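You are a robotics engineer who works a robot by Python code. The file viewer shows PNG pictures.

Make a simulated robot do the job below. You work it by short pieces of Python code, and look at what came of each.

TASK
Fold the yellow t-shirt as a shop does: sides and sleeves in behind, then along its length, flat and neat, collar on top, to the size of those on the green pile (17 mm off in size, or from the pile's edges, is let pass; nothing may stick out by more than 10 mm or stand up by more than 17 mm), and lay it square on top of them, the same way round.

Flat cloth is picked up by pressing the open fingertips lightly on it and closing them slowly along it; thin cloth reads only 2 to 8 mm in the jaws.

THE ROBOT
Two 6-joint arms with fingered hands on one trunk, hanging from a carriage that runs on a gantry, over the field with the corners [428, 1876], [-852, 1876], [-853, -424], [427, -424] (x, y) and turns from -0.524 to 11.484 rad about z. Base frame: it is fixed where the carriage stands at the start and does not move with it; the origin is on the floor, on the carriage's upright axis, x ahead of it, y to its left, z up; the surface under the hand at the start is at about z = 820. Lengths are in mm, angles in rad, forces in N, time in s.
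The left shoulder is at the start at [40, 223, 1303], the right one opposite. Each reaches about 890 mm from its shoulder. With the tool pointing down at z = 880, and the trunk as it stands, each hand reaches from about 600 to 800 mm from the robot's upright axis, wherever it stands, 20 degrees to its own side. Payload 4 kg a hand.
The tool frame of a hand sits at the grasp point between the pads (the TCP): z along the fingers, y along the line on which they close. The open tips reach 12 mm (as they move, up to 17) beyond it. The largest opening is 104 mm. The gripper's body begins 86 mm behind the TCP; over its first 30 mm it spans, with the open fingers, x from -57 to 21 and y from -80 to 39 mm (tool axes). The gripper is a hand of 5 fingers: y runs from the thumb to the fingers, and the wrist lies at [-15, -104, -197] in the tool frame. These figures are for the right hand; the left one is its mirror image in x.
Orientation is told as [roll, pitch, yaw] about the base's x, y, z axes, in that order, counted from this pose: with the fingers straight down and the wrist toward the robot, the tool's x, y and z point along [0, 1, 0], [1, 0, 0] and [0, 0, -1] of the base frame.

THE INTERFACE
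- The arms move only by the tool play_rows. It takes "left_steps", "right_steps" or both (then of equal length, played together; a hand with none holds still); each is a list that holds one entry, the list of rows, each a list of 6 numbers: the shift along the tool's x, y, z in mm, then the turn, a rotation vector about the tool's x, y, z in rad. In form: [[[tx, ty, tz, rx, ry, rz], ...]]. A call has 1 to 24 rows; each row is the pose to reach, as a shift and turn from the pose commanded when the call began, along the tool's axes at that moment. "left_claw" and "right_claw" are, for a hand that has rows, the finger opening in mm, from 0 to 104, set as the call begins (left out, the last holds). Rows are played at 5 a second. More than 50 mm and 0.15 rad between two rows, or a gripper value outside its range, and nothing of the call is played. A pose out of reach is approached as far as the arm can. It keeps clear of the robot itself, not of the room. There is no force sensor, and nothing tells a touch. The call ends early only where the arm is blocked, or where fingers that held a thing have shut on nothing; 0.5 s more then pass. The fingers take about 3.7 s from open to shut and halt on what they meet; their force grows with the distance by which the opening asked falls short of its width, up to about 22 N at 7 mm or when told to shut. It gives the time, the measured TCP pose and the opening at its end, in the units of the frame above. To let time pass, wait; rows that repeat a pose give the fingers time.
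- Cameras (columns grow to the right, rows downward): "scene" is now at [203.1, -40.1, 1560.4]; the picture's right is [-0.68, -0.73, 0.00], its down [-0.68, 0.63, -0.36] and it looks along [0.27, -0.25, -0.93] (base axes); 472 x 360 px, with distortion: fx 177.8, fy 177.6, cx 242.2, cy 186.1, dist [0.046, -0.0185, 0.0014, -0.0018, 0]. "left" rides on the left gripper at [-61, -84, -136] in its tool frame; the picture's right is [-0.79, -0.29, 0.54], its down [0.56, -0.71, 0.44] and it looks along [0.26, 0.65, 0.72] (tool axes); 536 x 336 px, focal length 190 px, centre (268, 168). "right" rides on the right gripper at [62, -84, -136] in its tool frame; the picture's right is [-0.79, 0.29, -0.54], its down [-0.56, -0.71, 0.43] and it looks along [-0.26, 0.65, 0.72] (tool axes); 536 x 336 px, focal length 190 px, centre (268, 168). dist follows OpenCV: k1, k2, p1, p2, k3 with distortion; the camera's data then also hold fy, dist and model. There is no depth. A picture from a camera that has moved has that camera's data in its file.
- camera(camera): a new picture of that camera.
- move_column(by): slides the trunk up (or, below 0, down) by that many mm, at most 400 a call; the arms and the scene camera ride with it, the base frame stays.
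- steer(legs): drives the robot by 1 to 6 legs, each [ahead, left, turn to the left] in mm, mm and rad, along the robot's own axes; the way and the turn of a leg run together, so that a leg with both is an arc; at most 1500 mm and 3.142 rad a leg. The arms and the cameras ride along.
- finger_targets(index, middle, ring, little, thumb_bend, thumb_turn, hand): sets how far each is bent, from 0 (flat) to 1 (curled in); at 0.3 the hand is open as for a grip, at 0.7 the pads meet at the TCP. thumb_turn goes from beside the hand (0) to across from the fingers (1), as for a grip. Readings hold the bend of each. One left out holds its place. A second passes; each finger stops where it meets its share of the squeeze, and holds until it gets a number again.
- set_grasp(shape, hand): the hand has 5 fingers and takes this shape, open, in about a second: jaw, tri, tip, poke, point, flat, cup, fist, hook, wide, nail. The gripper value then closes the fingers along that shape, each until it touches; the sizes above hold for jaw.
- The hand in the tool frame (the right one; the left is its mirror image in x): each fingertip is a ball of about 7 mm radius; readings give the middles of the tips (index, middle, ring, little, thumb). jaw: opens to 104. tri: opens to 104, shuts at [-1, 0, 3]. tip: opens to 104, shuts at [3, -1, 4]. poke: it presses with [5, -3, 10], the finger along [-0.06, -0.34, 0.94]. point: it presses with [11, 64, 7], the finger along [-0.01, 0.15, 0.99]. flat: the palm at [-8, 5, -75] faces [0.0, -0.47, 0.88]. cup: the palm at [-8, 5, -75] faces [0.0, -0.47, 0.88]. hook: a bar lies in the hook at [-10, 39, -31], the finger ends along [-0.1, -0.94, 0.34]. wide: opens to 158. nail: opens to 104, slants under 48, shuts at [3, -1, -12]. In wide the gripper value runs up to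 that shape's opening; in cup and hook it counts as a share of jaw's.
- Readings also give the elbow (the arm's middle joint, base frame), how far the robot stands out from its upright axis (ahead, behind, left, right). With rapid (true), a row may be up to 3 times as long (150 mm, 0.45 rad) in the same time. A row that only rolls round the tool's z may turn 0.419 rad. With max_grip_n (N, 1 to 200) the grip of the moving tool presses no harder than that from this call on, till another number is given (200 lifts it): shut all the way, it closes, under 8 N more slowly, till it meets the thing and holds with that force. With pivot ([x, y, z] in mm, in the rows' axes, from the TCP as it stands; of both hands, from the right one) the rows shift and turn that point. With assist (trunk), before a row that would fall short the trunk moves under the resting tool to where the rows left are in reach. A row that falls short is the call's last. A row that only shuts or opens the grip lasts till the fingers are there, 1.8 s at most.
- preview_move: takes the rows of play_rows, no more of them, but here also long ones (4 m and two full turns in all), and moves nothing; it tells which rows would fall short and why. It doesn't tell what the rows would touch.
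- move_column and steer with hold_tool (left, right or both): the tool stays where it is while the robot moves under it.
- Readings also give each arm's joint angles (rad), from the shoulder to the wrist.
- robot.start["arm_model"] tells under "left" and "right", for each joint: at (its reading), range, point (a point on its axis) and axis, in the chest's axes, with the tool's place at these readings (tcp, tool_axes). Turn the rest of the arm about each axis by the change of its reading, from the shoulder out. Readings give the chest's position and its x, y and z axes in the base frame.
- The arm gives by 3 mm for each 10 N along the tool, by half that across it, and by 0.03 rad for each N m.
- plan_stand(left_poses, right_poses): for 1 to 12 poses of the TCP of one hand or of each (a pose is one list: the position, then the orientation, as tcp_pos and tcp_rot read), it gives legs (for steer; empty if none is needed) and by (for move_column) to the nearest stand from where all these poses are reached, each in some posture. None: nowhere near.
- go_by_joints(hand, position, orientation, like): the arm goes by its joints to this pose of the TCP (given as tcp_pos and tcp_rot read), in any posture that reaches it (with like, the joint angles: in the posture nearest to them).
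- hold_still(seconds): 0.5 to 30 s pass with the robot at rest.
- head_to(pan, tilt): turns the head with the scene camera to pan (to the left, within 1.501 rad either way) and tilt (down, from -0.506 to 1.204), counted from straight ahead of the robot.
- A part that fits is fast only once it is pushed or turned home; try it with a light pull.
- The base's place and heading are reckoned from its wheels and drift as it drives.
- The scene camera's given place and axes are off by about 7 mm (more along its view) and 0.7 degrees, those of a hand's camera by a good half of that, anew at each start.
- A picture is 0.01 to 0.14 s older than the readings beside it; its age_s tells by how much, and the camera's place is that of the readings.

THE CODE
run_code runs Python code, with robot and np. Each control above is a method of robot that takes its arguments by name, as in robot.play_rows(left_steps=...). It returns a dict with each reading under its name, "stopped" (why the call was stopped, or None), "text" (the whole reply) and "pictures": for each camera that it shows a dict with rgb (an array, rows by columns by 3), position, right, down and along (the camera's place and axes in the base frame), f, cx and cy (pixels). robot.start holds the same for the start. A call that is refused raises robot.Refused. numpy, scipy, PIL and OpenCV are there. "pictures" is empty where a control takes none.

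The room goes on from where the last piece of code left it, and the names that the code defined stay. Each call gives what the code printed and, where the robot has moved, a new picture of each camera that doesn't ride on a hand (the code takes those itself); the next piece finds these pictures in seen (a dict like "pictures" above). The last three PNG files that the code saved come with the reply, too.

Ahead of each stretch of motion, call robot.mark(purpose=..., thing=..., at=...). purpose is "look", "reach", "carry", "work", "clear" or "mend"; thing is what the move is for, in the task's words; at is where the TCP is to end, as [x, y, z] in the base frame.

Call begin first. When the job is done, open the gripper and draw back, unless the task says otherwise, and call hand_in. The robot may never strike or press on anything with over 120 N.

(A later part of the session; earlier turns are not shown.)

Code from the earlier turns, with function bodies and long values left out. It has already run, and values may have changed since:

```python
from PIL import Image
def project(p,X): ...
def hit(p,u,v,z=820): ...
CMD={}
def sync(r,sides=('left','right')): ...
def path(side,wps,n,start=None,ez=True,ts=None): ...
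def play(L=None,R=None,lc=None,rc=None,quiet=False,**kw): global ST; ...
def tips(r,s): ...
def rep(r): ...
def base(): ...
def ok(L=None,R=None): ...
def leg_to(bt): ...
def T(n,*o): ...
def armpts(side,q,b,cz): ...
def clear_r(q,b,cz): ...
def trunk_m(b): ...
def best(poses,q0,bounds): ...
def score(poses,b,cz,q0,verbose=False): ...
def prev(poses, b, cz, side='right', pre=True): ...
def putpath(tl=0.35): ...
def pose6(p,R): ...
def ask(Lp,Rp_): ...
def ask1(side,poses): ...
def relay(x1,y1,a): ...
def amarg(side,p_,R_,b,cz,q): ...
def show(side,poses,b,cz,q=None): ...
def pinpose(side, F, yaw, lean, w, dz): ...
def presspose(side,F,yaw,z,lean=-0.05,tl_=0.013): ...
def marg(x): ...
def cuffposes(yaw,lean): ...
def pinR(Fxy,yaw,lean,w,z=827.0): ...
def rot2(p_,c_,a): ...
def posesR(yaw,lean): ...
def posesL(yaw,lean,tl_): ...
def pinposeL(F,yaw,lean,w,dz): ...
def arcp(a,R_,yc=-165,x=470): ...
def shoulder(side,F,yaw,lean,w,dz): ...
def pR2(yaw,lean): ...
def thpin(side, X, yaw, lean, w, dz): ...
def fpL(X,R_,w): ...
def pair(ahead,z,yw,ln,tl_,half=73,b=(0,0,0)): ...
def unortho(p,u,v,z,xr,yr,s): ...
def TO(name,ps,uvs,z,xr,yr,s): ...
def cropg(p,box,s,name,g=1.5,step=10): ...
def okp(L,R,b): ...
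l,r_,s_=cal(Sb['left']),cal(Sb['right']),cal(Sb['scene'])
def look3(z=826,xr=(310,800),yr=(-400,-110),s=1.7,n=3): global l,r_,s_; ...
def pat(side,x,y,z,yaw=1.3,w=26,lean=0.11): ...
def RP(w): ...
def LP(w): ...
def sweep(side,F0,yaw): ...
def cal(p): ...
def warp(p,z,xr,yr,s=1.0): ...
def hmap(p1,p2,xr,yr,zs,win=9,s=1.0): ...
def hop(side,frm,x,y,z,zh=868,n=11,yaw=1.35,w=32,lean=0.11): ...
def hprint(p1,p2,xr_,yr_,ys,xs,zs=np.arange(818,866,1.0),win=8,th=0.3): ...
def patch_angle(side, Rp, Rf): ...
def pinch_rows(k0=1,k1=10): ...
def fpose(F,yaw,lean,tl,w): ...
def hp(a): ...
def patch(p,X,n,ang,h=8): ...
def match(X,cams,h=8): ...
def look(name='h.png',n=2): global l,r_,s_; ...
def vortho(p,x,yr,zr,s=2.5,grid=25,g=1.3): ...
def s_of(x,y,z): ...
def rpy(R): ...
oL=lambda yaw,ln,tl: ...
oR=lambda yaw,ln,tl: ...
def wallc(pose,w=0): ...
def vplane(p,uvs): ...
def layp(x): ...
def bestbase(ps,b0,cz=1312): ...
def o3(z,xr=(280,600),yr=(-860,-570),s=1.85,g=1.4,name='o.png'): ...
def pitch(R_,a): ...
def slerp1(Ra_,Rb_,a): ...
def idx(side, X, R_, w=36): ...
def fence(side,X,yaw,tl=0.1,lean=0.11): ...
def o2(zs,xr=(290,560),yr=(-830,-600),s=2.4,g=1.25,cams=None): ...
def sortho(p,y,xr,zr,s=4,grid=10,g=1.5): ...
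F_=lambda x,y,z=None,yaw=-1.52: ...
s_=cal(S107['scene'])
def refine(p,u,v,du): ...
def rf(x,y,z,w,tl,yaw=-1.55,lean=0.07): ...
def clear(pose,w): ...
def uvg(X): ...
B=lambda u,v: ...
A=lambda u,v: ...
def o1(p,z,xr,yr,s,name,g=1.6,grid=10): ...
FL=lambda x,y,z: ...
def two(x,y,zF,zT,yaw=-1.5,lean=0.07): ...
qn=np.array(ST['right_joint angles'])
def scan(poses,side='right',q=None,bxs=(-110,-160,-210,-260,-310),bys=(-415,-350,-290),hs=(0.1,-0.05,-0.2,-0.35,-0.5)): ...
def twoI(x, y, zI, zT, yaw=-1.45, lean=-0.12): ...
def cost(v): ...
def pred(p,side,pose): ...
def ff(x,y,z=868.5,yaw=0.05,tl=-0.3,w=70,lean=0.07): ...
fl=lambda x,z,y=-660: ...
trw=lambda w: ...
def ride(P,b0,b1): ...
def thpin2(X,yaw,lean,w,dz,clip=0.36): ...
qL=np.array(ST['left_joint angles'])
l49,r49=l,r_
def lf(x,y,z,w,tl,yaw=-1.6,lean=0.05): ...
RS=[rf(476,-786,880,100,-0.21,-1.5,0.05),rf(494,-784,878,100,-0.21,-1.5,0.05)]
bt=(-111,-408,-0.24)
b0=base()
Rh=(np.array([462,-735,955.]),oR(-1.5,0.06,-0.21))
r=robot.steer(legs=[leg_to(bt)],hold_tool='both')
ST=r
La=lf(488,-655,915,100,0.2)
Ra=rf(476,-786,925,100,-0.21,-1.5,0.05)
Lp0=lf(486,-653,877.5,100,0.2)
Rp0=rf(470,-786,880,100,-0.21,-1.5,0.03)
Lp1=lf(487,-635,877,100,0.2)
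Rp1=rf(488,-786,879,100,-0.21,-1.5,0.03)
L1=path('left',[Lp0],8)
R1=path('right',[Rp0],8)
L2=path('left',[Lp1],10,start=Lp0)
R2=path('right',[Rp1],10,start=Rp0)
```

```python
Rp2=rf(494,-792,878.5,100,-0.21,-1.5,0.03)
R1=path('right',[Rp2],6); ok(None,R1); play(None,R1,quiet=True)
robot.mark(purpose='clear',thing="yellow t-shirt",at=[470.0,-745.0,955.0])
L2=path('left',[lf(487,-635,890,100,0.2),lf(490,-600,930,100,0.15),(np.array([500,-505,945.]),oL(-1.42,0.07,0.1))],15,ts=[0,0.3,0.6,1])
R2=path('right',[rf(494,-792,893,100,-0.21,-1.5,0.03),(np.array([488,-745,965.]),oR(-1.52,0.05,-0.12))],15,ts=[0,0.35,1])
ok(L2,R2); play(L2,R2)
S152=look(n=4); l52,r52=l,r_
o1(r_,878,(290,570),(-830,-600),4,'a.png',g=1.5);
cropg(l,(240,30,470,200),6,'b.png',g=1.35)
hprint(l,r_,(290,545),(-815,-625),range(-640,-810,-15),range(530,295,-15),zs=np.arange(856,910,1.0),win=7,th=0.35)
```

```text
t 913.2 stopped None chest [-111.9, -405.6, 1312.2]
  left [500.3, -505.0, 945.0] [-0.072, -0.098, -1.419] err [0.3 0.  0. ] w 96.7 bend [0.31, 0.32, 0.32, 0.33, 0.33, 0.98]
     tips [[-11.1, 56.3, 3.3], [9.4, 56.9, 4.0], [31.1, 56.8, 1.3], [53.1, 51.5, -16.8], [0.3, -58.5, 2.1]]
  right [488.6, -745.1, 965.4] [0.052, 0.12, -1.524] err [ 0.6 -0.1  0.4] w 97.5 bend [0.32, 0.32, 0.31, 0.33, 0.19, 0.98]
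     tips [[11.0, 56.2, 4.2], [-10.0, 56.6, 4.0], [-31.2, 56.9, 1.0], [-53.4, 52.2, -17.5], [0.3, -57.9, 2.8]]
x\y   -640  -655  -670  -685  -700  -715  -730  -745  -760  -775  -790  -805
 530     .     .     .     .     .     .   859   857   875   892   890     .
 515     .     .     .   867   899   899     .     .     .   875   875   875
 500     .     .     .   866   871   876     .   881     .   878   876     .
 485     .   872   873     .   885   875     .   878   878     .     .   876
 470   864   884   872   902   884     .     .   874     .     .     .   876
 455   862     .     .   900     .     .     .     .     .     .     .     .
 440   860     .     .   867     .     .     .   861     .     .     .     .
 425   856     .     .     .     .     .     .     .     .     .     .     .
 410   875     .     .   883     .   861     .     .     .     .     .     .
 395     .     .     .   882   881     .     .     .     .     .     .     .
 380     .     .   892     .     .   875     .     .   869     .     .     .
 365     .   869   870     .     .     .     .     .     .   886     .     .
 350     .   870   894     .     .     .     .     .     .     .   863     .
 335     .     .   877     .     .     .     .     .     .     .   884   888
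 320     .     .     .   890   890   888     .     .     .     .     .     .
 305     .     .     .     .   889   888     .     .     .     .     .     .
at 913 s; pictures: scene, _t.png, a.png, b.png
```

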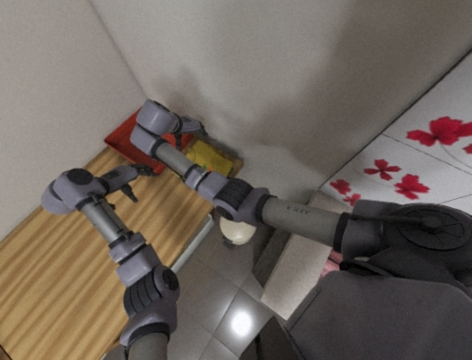

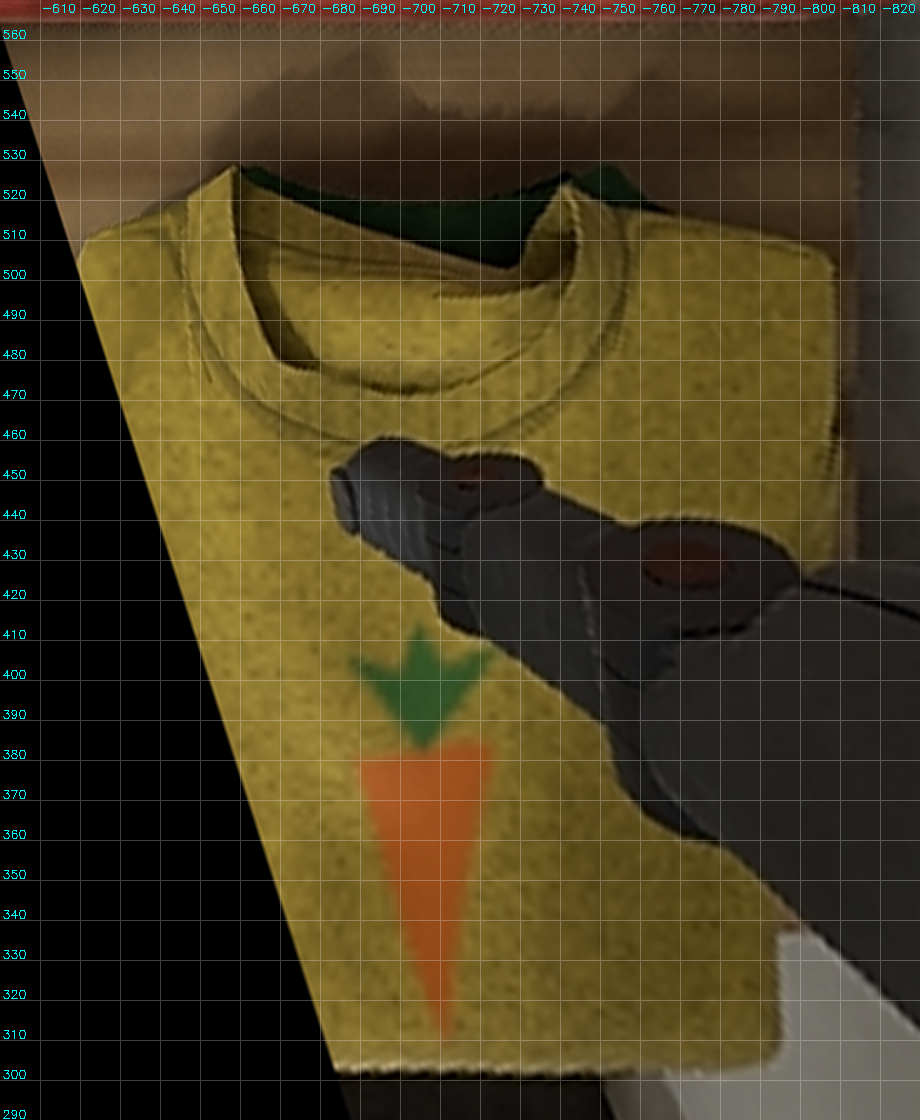

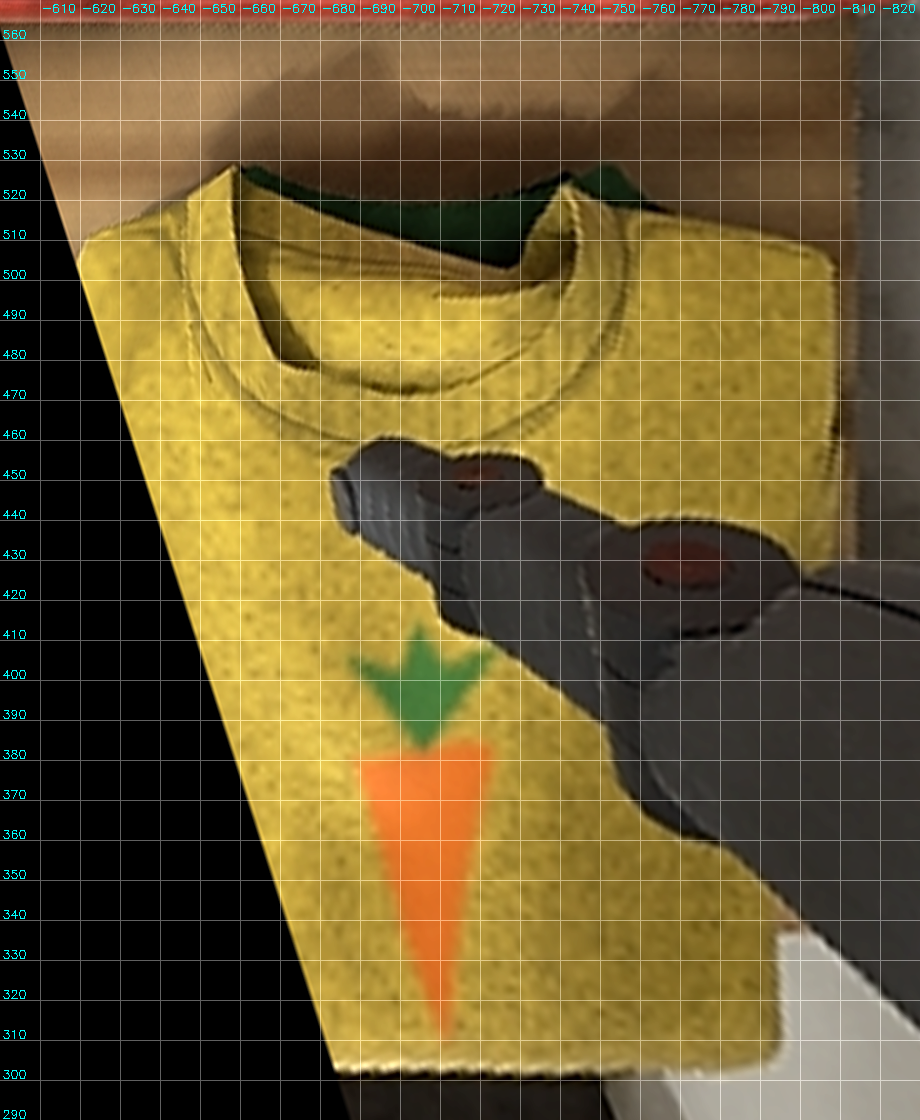

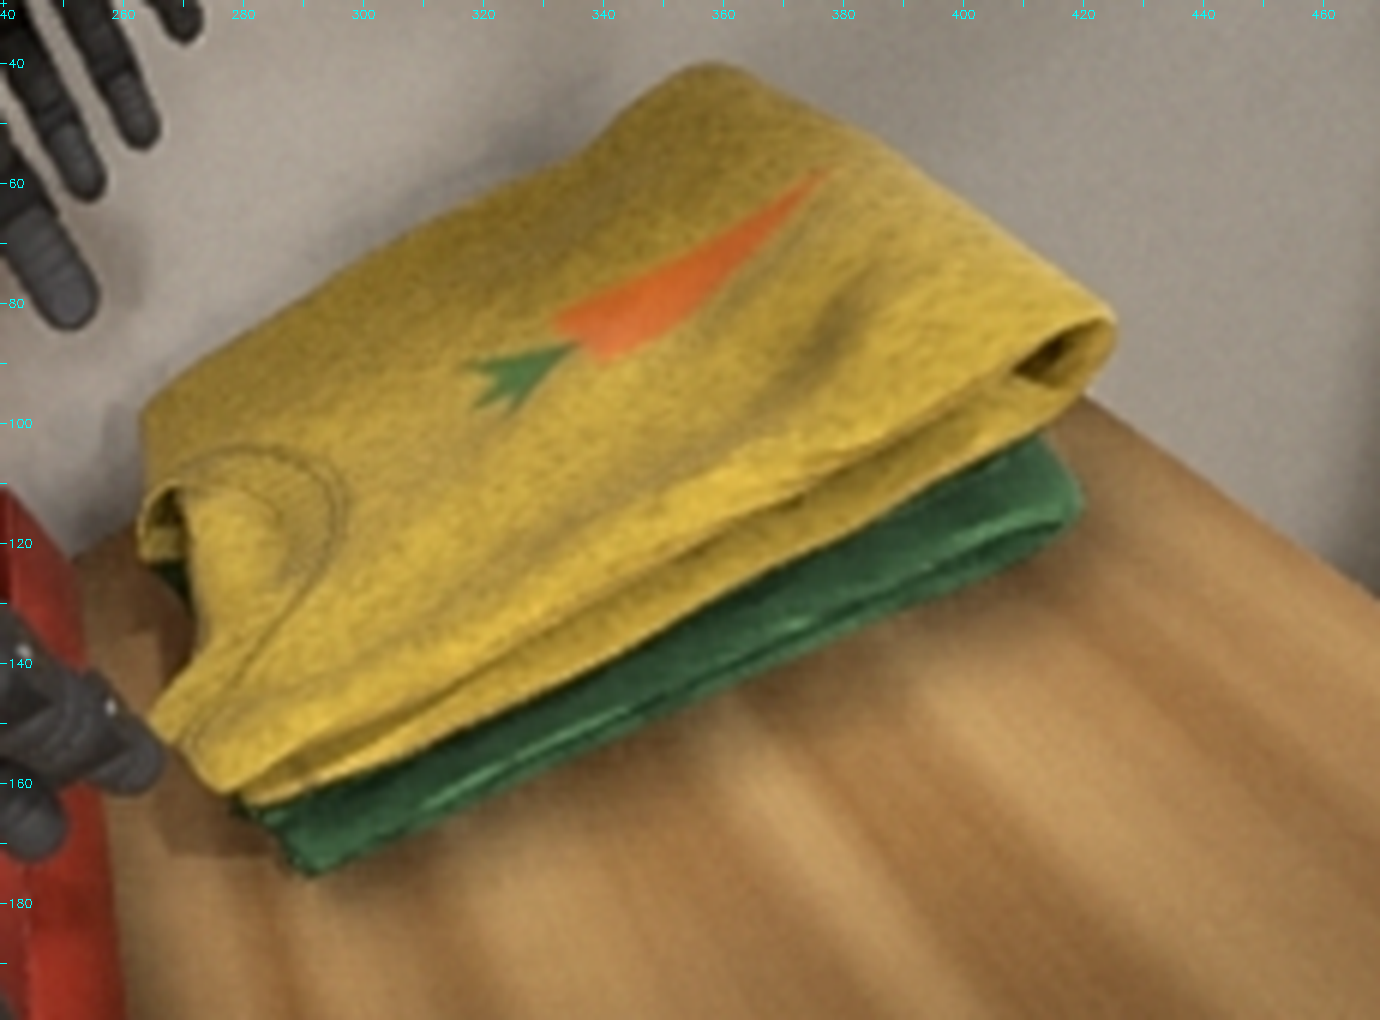

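```python
import inspect
S153=look(n=5)
l53,r53,s53=l,r_,s_
o2([878,878,878],xr=(270,570),yr=(-840,-590),s=2.4)
cropg(s_,(150,100,330,280),6,'s.png',g=1.2)
```

```text
cams [ 440. -423. 1064.] [ 542. -672. 1115.] [  67. -497. 1563.]
at 913 s; pictures: _t.png, o.png, s.png
```

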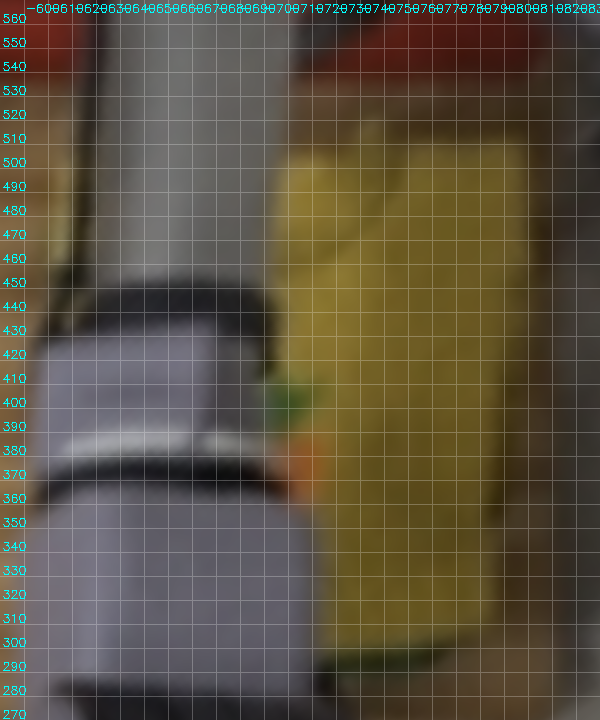

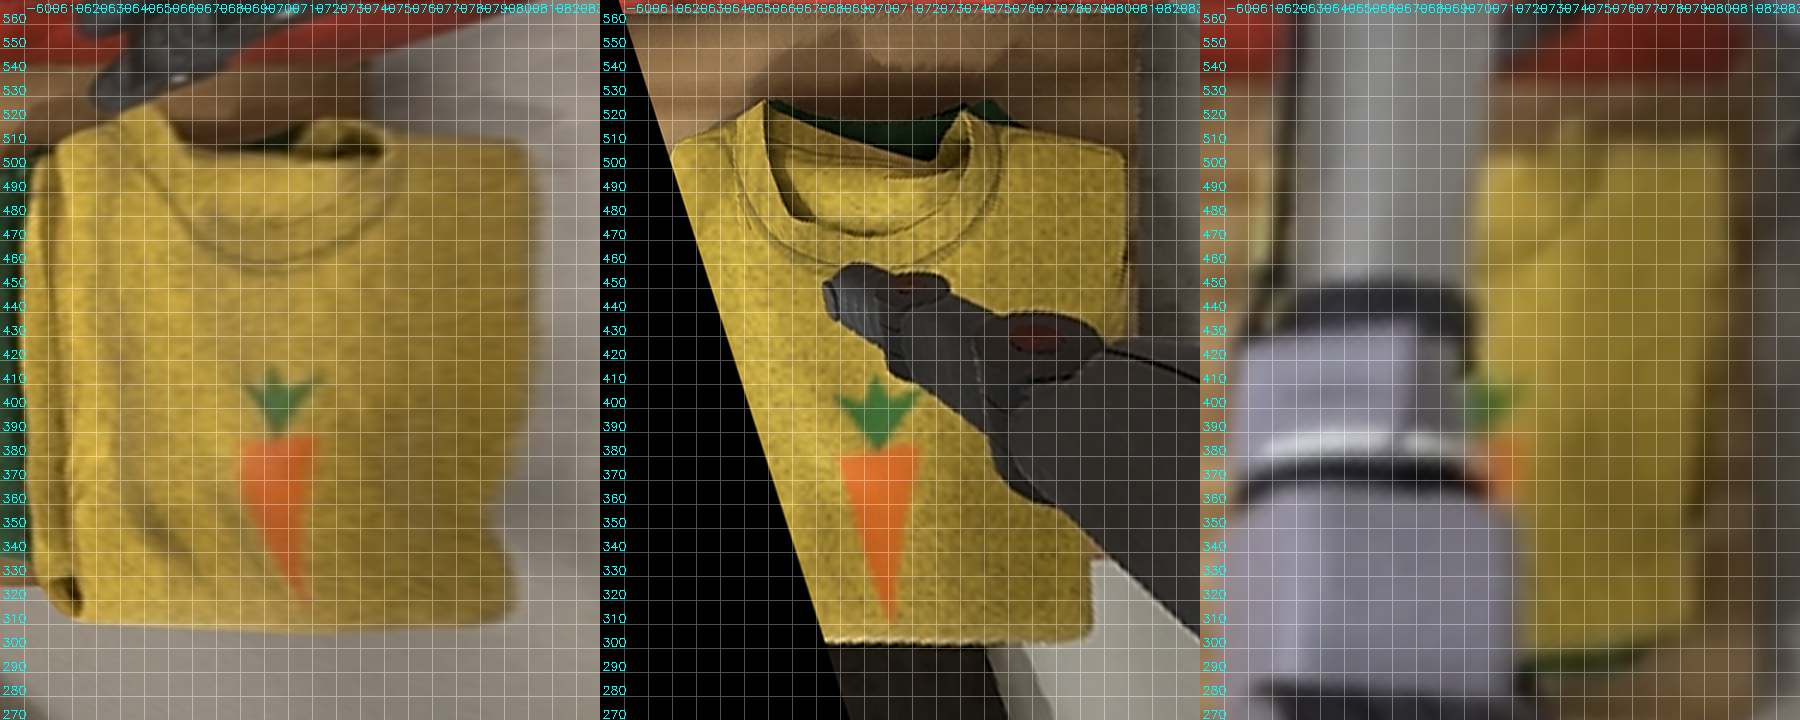

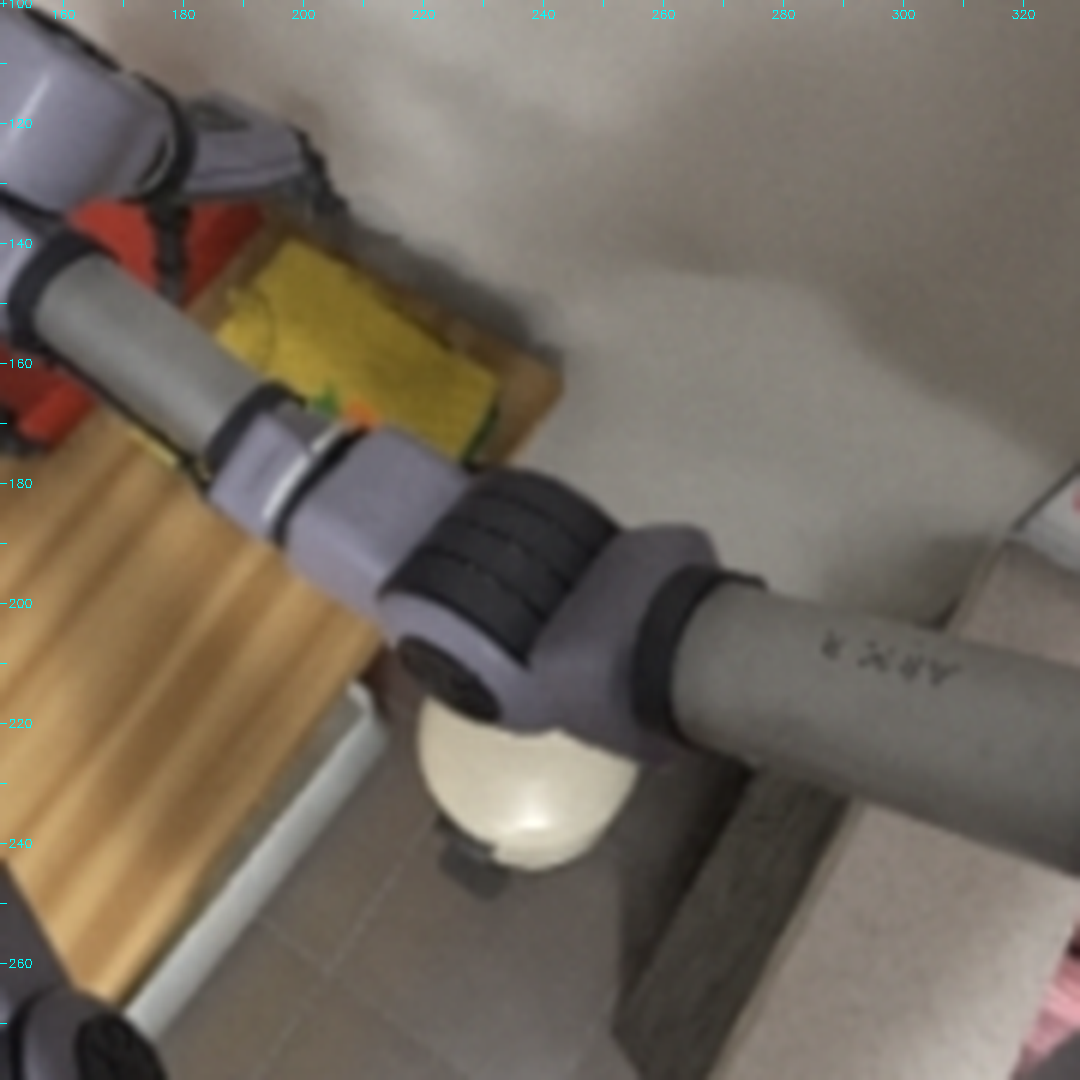

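```python
print(project(l,np.array([[310,-620,870],[510,-620,870],[310,-800,880],[510,-808,880]])))
print(project(r_,np.array([[310,-620,870],[510,-620,870],[310,-800,880],[510,-808,880]])))
Image.fromarray(np.clip(np.vstack([l['rgb']*1.25,r_['rgb']*1.1]),0,255).astype(np.uint8)).resize((1072,1344),Image.BICUBIC).save('h.png')
```

```text
[[427.11488195  87.70134548]
 [278.70590157 161.71604686]
 [358.13818184  37.94017541]
 [262.60841695  96.56420211]]
[[312.48823605 399.71724013]
 [148.75930024 328.36529595]
 [344.86104324 245.57154487]
 [245.52453653 171.58226743]]
at 913 s; pictures: h.png
```

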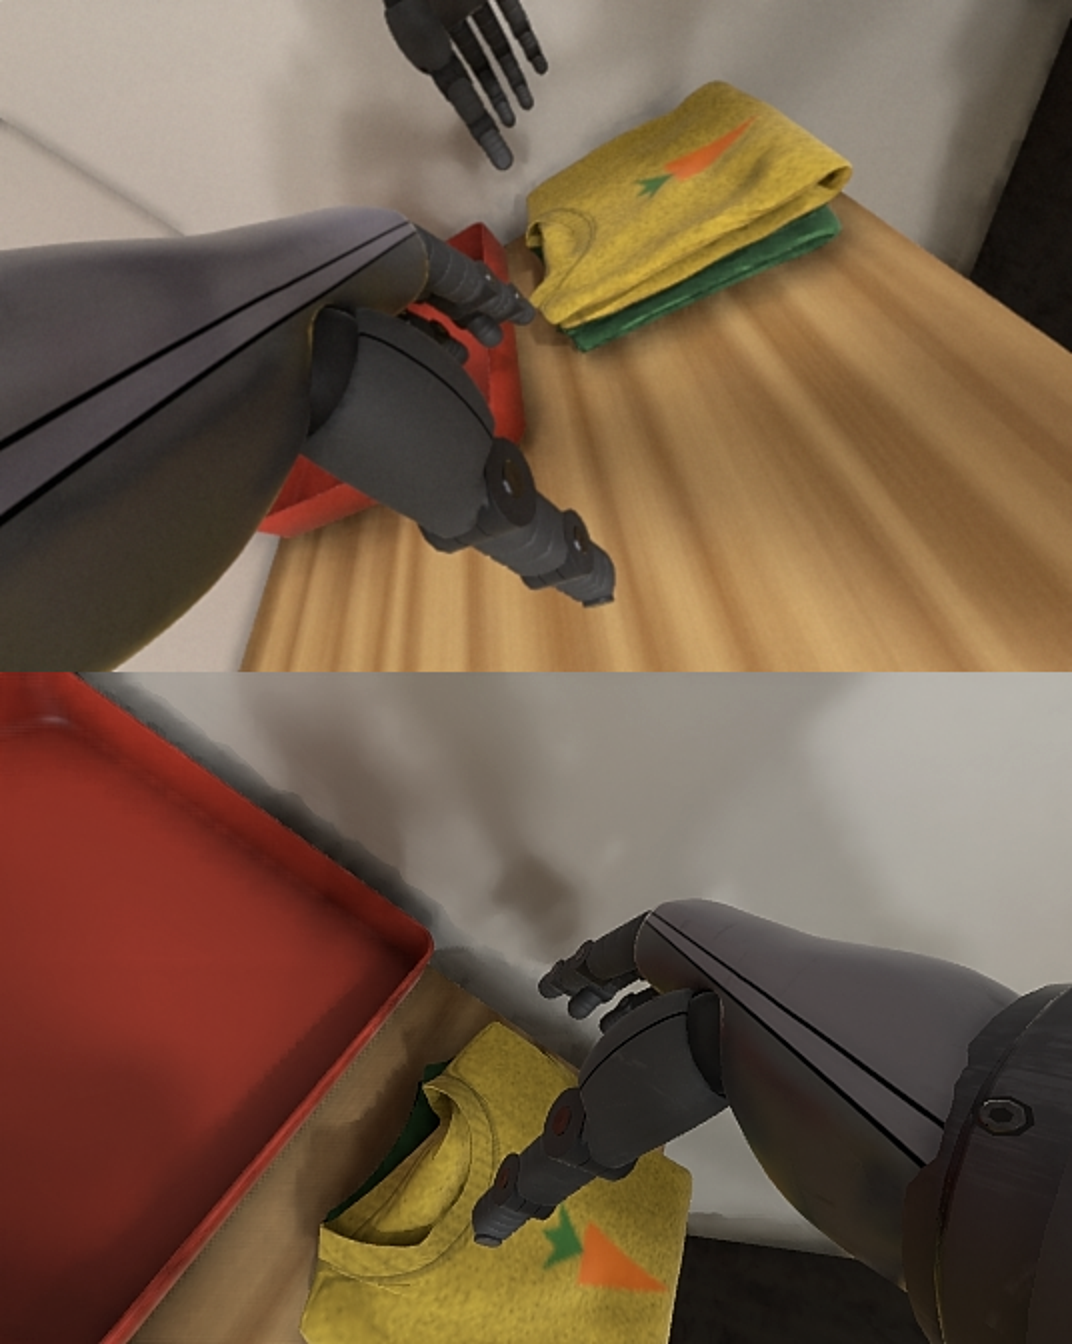

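```python
cropg(l,(250,25,440,185),7,'a.png',g=1.3)
cropg(r_,(140,160,360,336),6,'b.png',g=1.3)
```

```text
at 913 s; pictures: a.png, b.png
```

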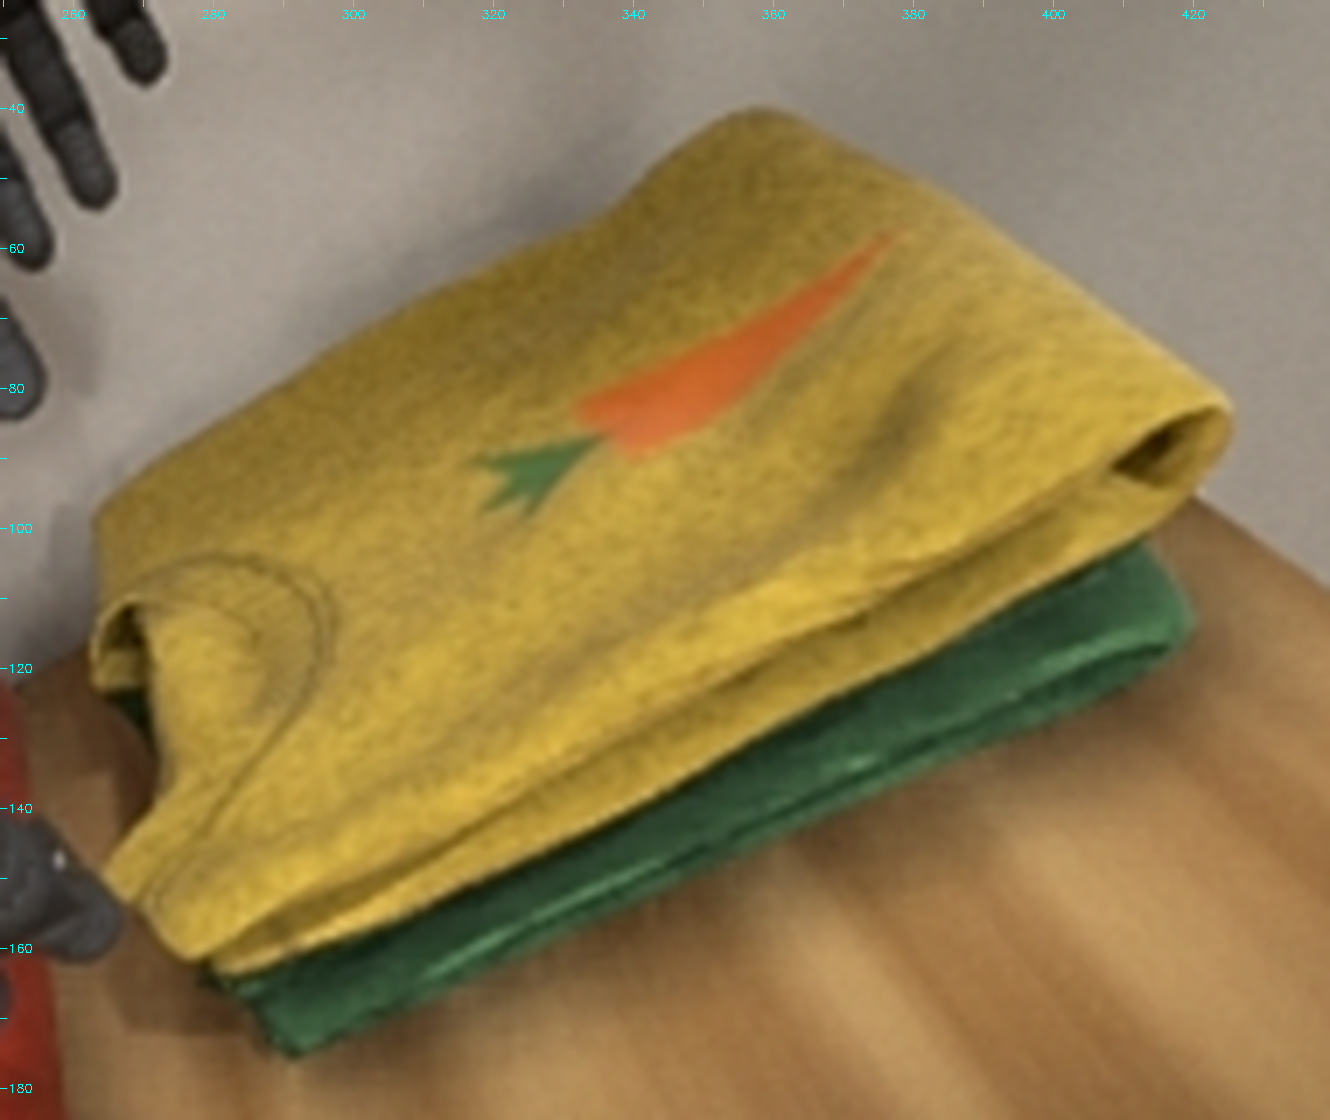

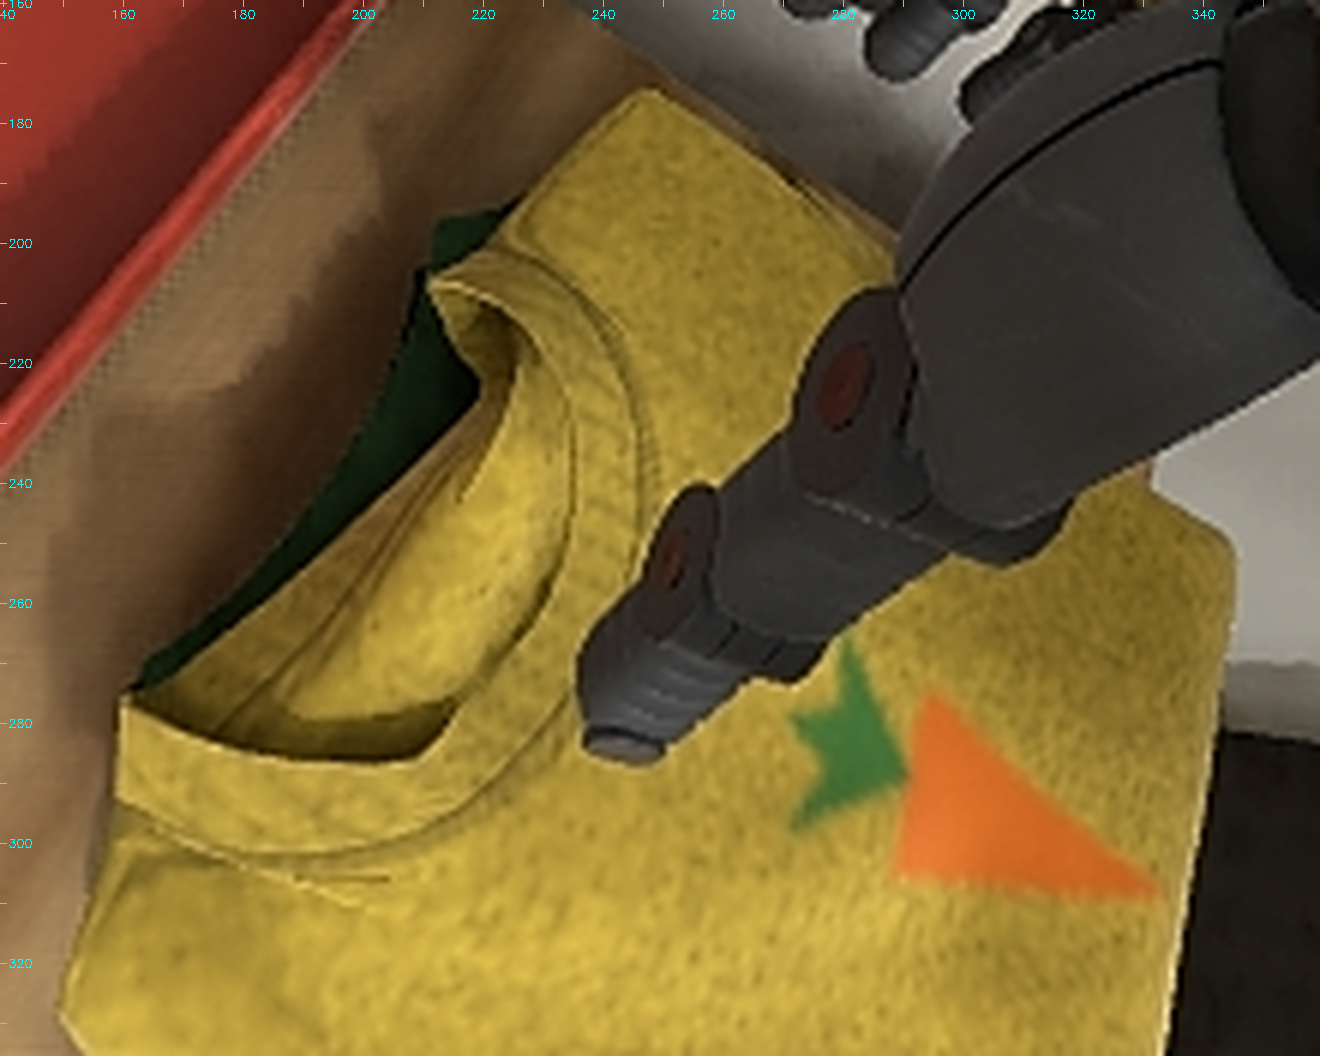

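```python
T('carrot tip',(l,379.5,56.8),(r_,334,308))
T('carrot R',(l,331.5,82.8),(r_,294.5,273.5))
T('carrot L',(l,340.5,90.3),(r_,288.3,306))
T('leaf mid',(l,317.5,98.2),(r_,270.5,278))
T('collar R tip',(l,263,116),(r_,211,206))
T('collar R top',(l,268,110),(r_,219,207.5))
T('collar L tip',(l,264.3,149.5),(r_,160,276))
T('shoulder R',(l,263.2,98),(r_,247.5,174.3))
T('shoulder L',(l,276.5,162),(r_,149,329))
T('fold R',(l,358,39.8),(r_,344,250))
T('fold R2',(l,354,41),(r_,342,248))
hprint(l,r_,(300,530),(-812,-610),list(range(-625,-810,-15)),list(range(520,300,-15)),zs=np.arange(860,905,1.0),win=8,th=0.25)
for u,v in [(425.5,85),(422,82.5),(420,94),(412,101.5),(400,107),(380,118.5),(360,128.5),(340,139),(320,148.5),(300,157.5),(284,163.5)]:
    print((u,v),[np.round(hit(l,u,v,z)[:2]).tolist() for z in (860,864,868,875,882)])
```

```text
carrot tip [ 316.4 -710.7  882.7] [[0.7, -1.5], [-1.6, -0.4]]
carrot R [ 386.5 -723.4  878. ] [[0.7, -1.3], [-1.6, -0.3]]
carrot L [ 384.4 -687.3  881.5] [[0.8, -1.4], [-1.8, -0.3]]
leaf mid [ 417.1 -704.5  878. ] [[0.6, -1.2], [-1.6, -0.2]]
collar R tip [ 521.2 -743.1  876.6] [[-1.0, 1.1], [2.4, 0.4]]
collar R top [ 509.8 -746.8  879. ] [[-1.8, 2.2], [4.3, 0.8]]
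collar L tip [ 528.5 -657.8  873.1] [[0.2, -0.2], [-0.5, -0.0]]
shoulder R [ 507.8 -805.5  879. ] [[0.6, -1.1], [-1.8, -0.3]]
shoulder L [ 511.2 -619.7  872.5] [[0.7, -0.7], [-1.9, 0.1]]
fold R [ 313.4 -791.1  882.2] [[0.2, -0.5], [-0.5, -0.1]]
fold R2 [ 320.1 -790.9  884.3] [[0.2, -0.5], [-0.5, -0.1]]
x\y   -625  -640  -655  -670  -685  -700  -715  -730  -745  -760  -775  -790  -805
 520     .     .     .   870   868   899   899   860   875   875   875   875   875
 505   874     .   883   868   867   872   876   899   881     .   876   875   875
 490   873   872   871   872     .   873   876   879   880   879     .     .     .
 475   903   871   873   872   880   884     .     .   875   878     .     .   877
 460   881   881     .   883   900   881     .     .   873     .     .     .   862
 445     .   880   861     .   868     .     .   862   861     .   892   901     .
 430     .   881   860     .     .     .     .     .     .     .     .     .   898
 415     .   876     .     .   888   861   861     .     .     .     .     .     .
 400     .     .     .     .   882     .   860   883     .     .     .     .     .
 385     .     .   891   891     .     .   875     .   893   893     .     .     .
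 370     .     .   869   892     .     .   875   873   893   869   868     .     .
 355     .     .   870   894     .     .     .   867   903     .     .   884   883
 340     .     .   871   877   877     .     .     .   869     .     .   884   889
 325     .     .     .     .   890   890   888     .     .     .     .   884   888
 310     .     .     .     .   891   890   888   886     .     .     .     .     .
(425.5, 85) [[302.0, -636.0], [304.0, -632.0], [307.0, -627.0], [312.0, -620.0], [317.0, -613.0]]
(422, 82.5) [[301.0, -643.0], [304.0, -638.0], [307.0, -634.0], [312.0, -627.0], [316.0, -619.0]]
(420, 94) [[314.0, -626.0], [316.0, -622.0], [319.0, -618.0], [323.0, -611.0], [327.0, -604.0]]
(412, 101.5) [[326.0, -620.0], [328.0, -616.0], [331.0, -613.0], [335.0, -606.0], [338.0, -599.0]]
(400, 107) [[340.0, -621.0], [342.0, -617.0], [344.0, -613.0], [347.0, -606.0], [351.0, -600.0]]
(380, 118.5) [[365.0, -618.0], [367.0, -614.0], [368.0, -611.0], [371.0, -604.0], [373.0, -597.0]]
(360, 128.5) [[391.0, -618.0], [392.0, -614.0], [393.0, -610.0], [395.0, -603.0], [397.0, -597.0]]
(340, 139) [[419.0, -616.0], [420.0, -613.0], [420.0, -609.0], [421.0, -602.0], [422.0, -596.0]]
(320, 148.5) [[449.0, -617.0], [448.0, -613.0], [448.0, -609.0], [448.0, -603.0], [448.0, -596.0]]
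(300, 157.5) [[480.0, -618.0], [479.0, -614.0], [478.0, -611.0], [477.0, -604.0], [475.0, -597.0]]
(284, 163.5) [[506.0, -622.0], [505.0, -618.0], [503.0, -614.0], [501.0, -607.0], [499.0, -600.0]]
at 913 s; pictures: none, as the robot has not moved
```

```python
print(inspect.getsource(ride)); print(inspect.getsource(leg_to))
b0=base(); print(b0)
for k in ST:
    if 'elbow' in k or 'stands' in k or 'out' in k: print(k,ST[k])
b1=(-200,-268,-0.385)
for nm,P in (('Rtcp',ST['right_tcp_pos']),('Ltcp',ST['left_tcp_pos']),('Rcam',r_['position']),('Lcam',l['position']),('Relbow',ST['right_elbow'] if 'right_elbow' in ST else None)):
    if P is not None: print(nm,np.round(ride(P,b0,b1)))
```

```text
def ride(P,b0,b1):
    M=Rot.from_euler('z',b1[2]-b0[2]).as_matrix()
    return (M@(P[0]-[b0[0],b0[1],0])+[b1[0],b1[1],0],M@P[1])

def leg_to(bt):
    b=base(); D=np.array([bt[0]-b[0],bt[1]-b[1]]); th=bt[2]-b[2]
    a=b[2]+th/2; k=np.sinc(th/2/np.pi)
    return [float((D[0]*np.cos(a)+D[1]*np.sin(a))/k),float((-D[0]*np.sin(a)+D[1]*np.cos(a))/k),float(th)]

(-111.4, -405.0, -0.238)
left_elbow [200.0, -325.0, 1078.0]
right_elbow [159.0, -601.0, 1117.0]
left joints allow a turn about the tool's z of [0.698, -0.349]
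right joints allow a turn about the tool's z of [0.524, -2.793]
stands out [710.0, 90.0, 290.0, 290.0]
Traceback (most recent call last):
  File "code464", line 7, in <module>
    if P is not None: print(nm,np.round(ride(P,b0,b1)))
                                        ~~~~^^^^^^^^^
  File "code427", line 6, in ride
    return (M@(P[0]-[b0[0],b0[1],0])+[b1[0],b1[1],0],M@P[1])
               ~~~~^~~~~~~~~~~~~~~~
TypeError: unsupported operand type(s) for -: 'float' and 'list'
at 913 s; pictures: none, as the robot has not moved
```

```python
for b1 in ((-200,-268,-0.385),(-215,-340,-0.27),(-200,-300,-0.33)):
  print(b1,np.round(leg_to(b1),2))
  for nm,P in (('Rtcp',ST['right_tcp_pos']),('Ltcp',ST['left_tcp_pos']),('Rcam',r_['position']),('Lcam',l['position']),('Relbow',ST['right_elbow'])):
    print('  ',nm,np.round(ride((np.array(P,float),np.eye(3)),b0,b1)[0]))
  q=pred(r_,'right',ride(CMD['right'],b0,b1))
  print(np.round(project(q,np.array([[305,-620,870],[350,-616,865],[420,-616,865],[505,-620,870],[310,-795,880],[508,-808,878]]))))
```

```text
(-200, -268, -0.385) [-126.44  103.35   -0.15]
   Rtcp [ 344. -692.  965.]
   Ltcp [ 390. -457.  945.]
   Rcam [ 407. -628. 1115.]
   Lcam [ 343. -367. 1064.]
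   Relbow [  39. -501. 1117.]
[[241. 291.]
 [202. 283.]
 [137. 263.]
 [ 38. 226.]
 [278. 165.]
 [158.  90.]]
(-215, -340, -0.27) [-116.61   36.88   -0.03]
   Rtcp [ 374. -699.  965.]
   Ltcp [ 393. -460.  945.]
   Rcam [ 429. -628. 1115.]
   Lcam [ 336. -376. 1064.]
   Relbow [  49. -545. 1117.]
[[253. 310.]
 [216. 298.]
 [157. 270.]
 [ 74. 226.]
 [297. 184.]
 [192. 104.]]
(-200, -300, -0.33) [-114.51   76.     -0.09]
   Rtcp [ 366. -694.  965.]
   Ltcp [ 400. -456.  945.]
   Rcam [ 426. -626. 1115.]
   Lcam [ 347. -369. 1064.]
   Relbow [  51. -520. 1117.]
[[254. 300.]
 [217. 290.]
 [156. 267.]
 [ 68. 227.]
 [292. 176.]
 [181.  99.]]
at 913 s; pictures: none, as the robot has not moved
```

```python
Image.fromarray(np.clip(s_['rgb']*1.2,0,255).astype(np.uint8)).resize((1416,1080),Image.BICUBIC).save('s.png')
print(np.round(project(s_,np.array([[-292,-620,1250],[-292,-620,914],[-179,-687,1250],[-100,-700,914],[-200,-700,914]]))))
```

```text
[[492. 325.]
 [359. 291.]
 [429. 243.]
 [313. 233.]
 [340. 250.]]
at 913 s; pictures: s.png
```

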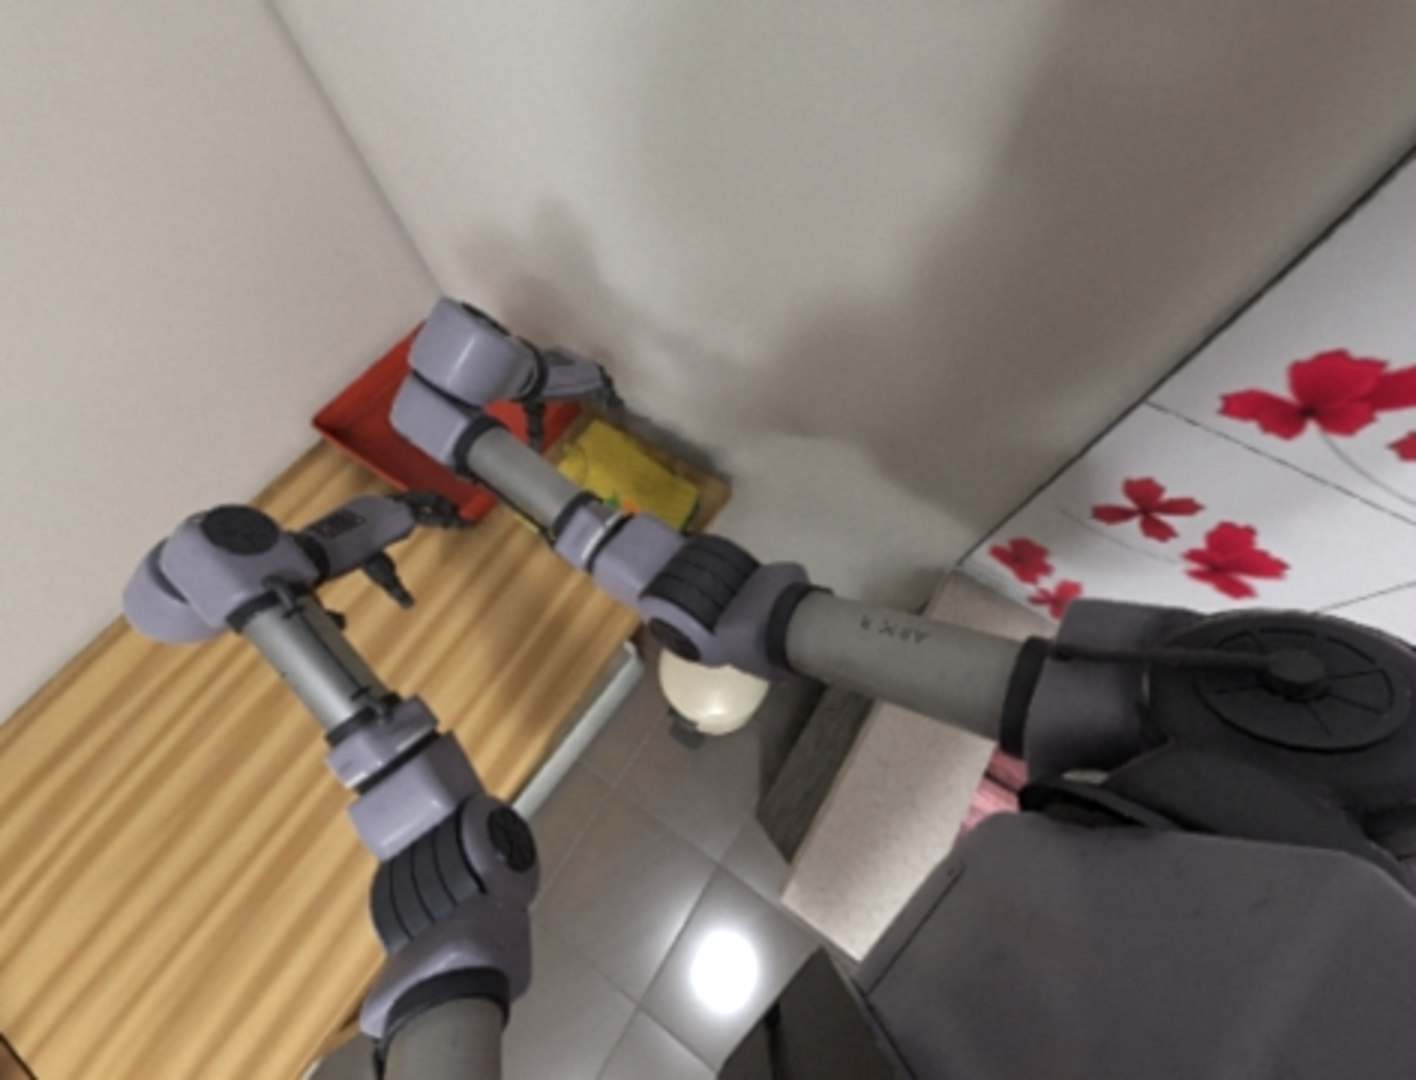

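```python
b1=(-190,-300,-0.33)
robot.mark(purpose='clear',thing='yellow t-shirt',at=np.round(ride(CMD['right'],b0,b1)[0]).tolist())
r=robot.steer(legs=[leg_to(b1)]); ST=r; sync(r); rep(r); print(r['stopped'],base())
S154=look(n=4); l54,r54,s54=l,r_,s_
o2([878,868,878],xr=(280,550),yr=(-830,-590),s=2.4)
```

```text
t 914.7 stopped None chest [-190.4, -301.6, 1312.2]
  left [410.2, -455.8, 944.7] [-0.072, -0.098, -1.51] err [0. 0. 0.] w 96.7 bend [0.31, 0.32, 0.32, 0.33, 0.33, 0.98]
     tips [[-11.1, 56.3, 3.3], [9.4, 56.9, 4.0], [31.1, 56.8, 1.3], [53.1, 51.5, -16.8], [0.3, -58.5, 2.1]]
  right [376.6, -694.1, 964.9] [0.052, 0.12, -1.614] err [0. 0. 0.] w 97.5 bend [0.32, 0.32, 0.31, 0.33, 0.19, 0.98]
     tips [[11.0, 56.2, 4.2], [-10.0, 56.6, 4.0], [-31.2, 56.9, 1.0], [-53.4, 52.2, -17.5], [0.3, -57.9, 2.8]]
None (-190.9, -301.3, -0.324)
cams [ 357. -369. 1064.] [ 436. -626. 1114.] [ -20. -409. 1563.]
at 915 s; pictures: scene, h.png, _t.png, o.png
```

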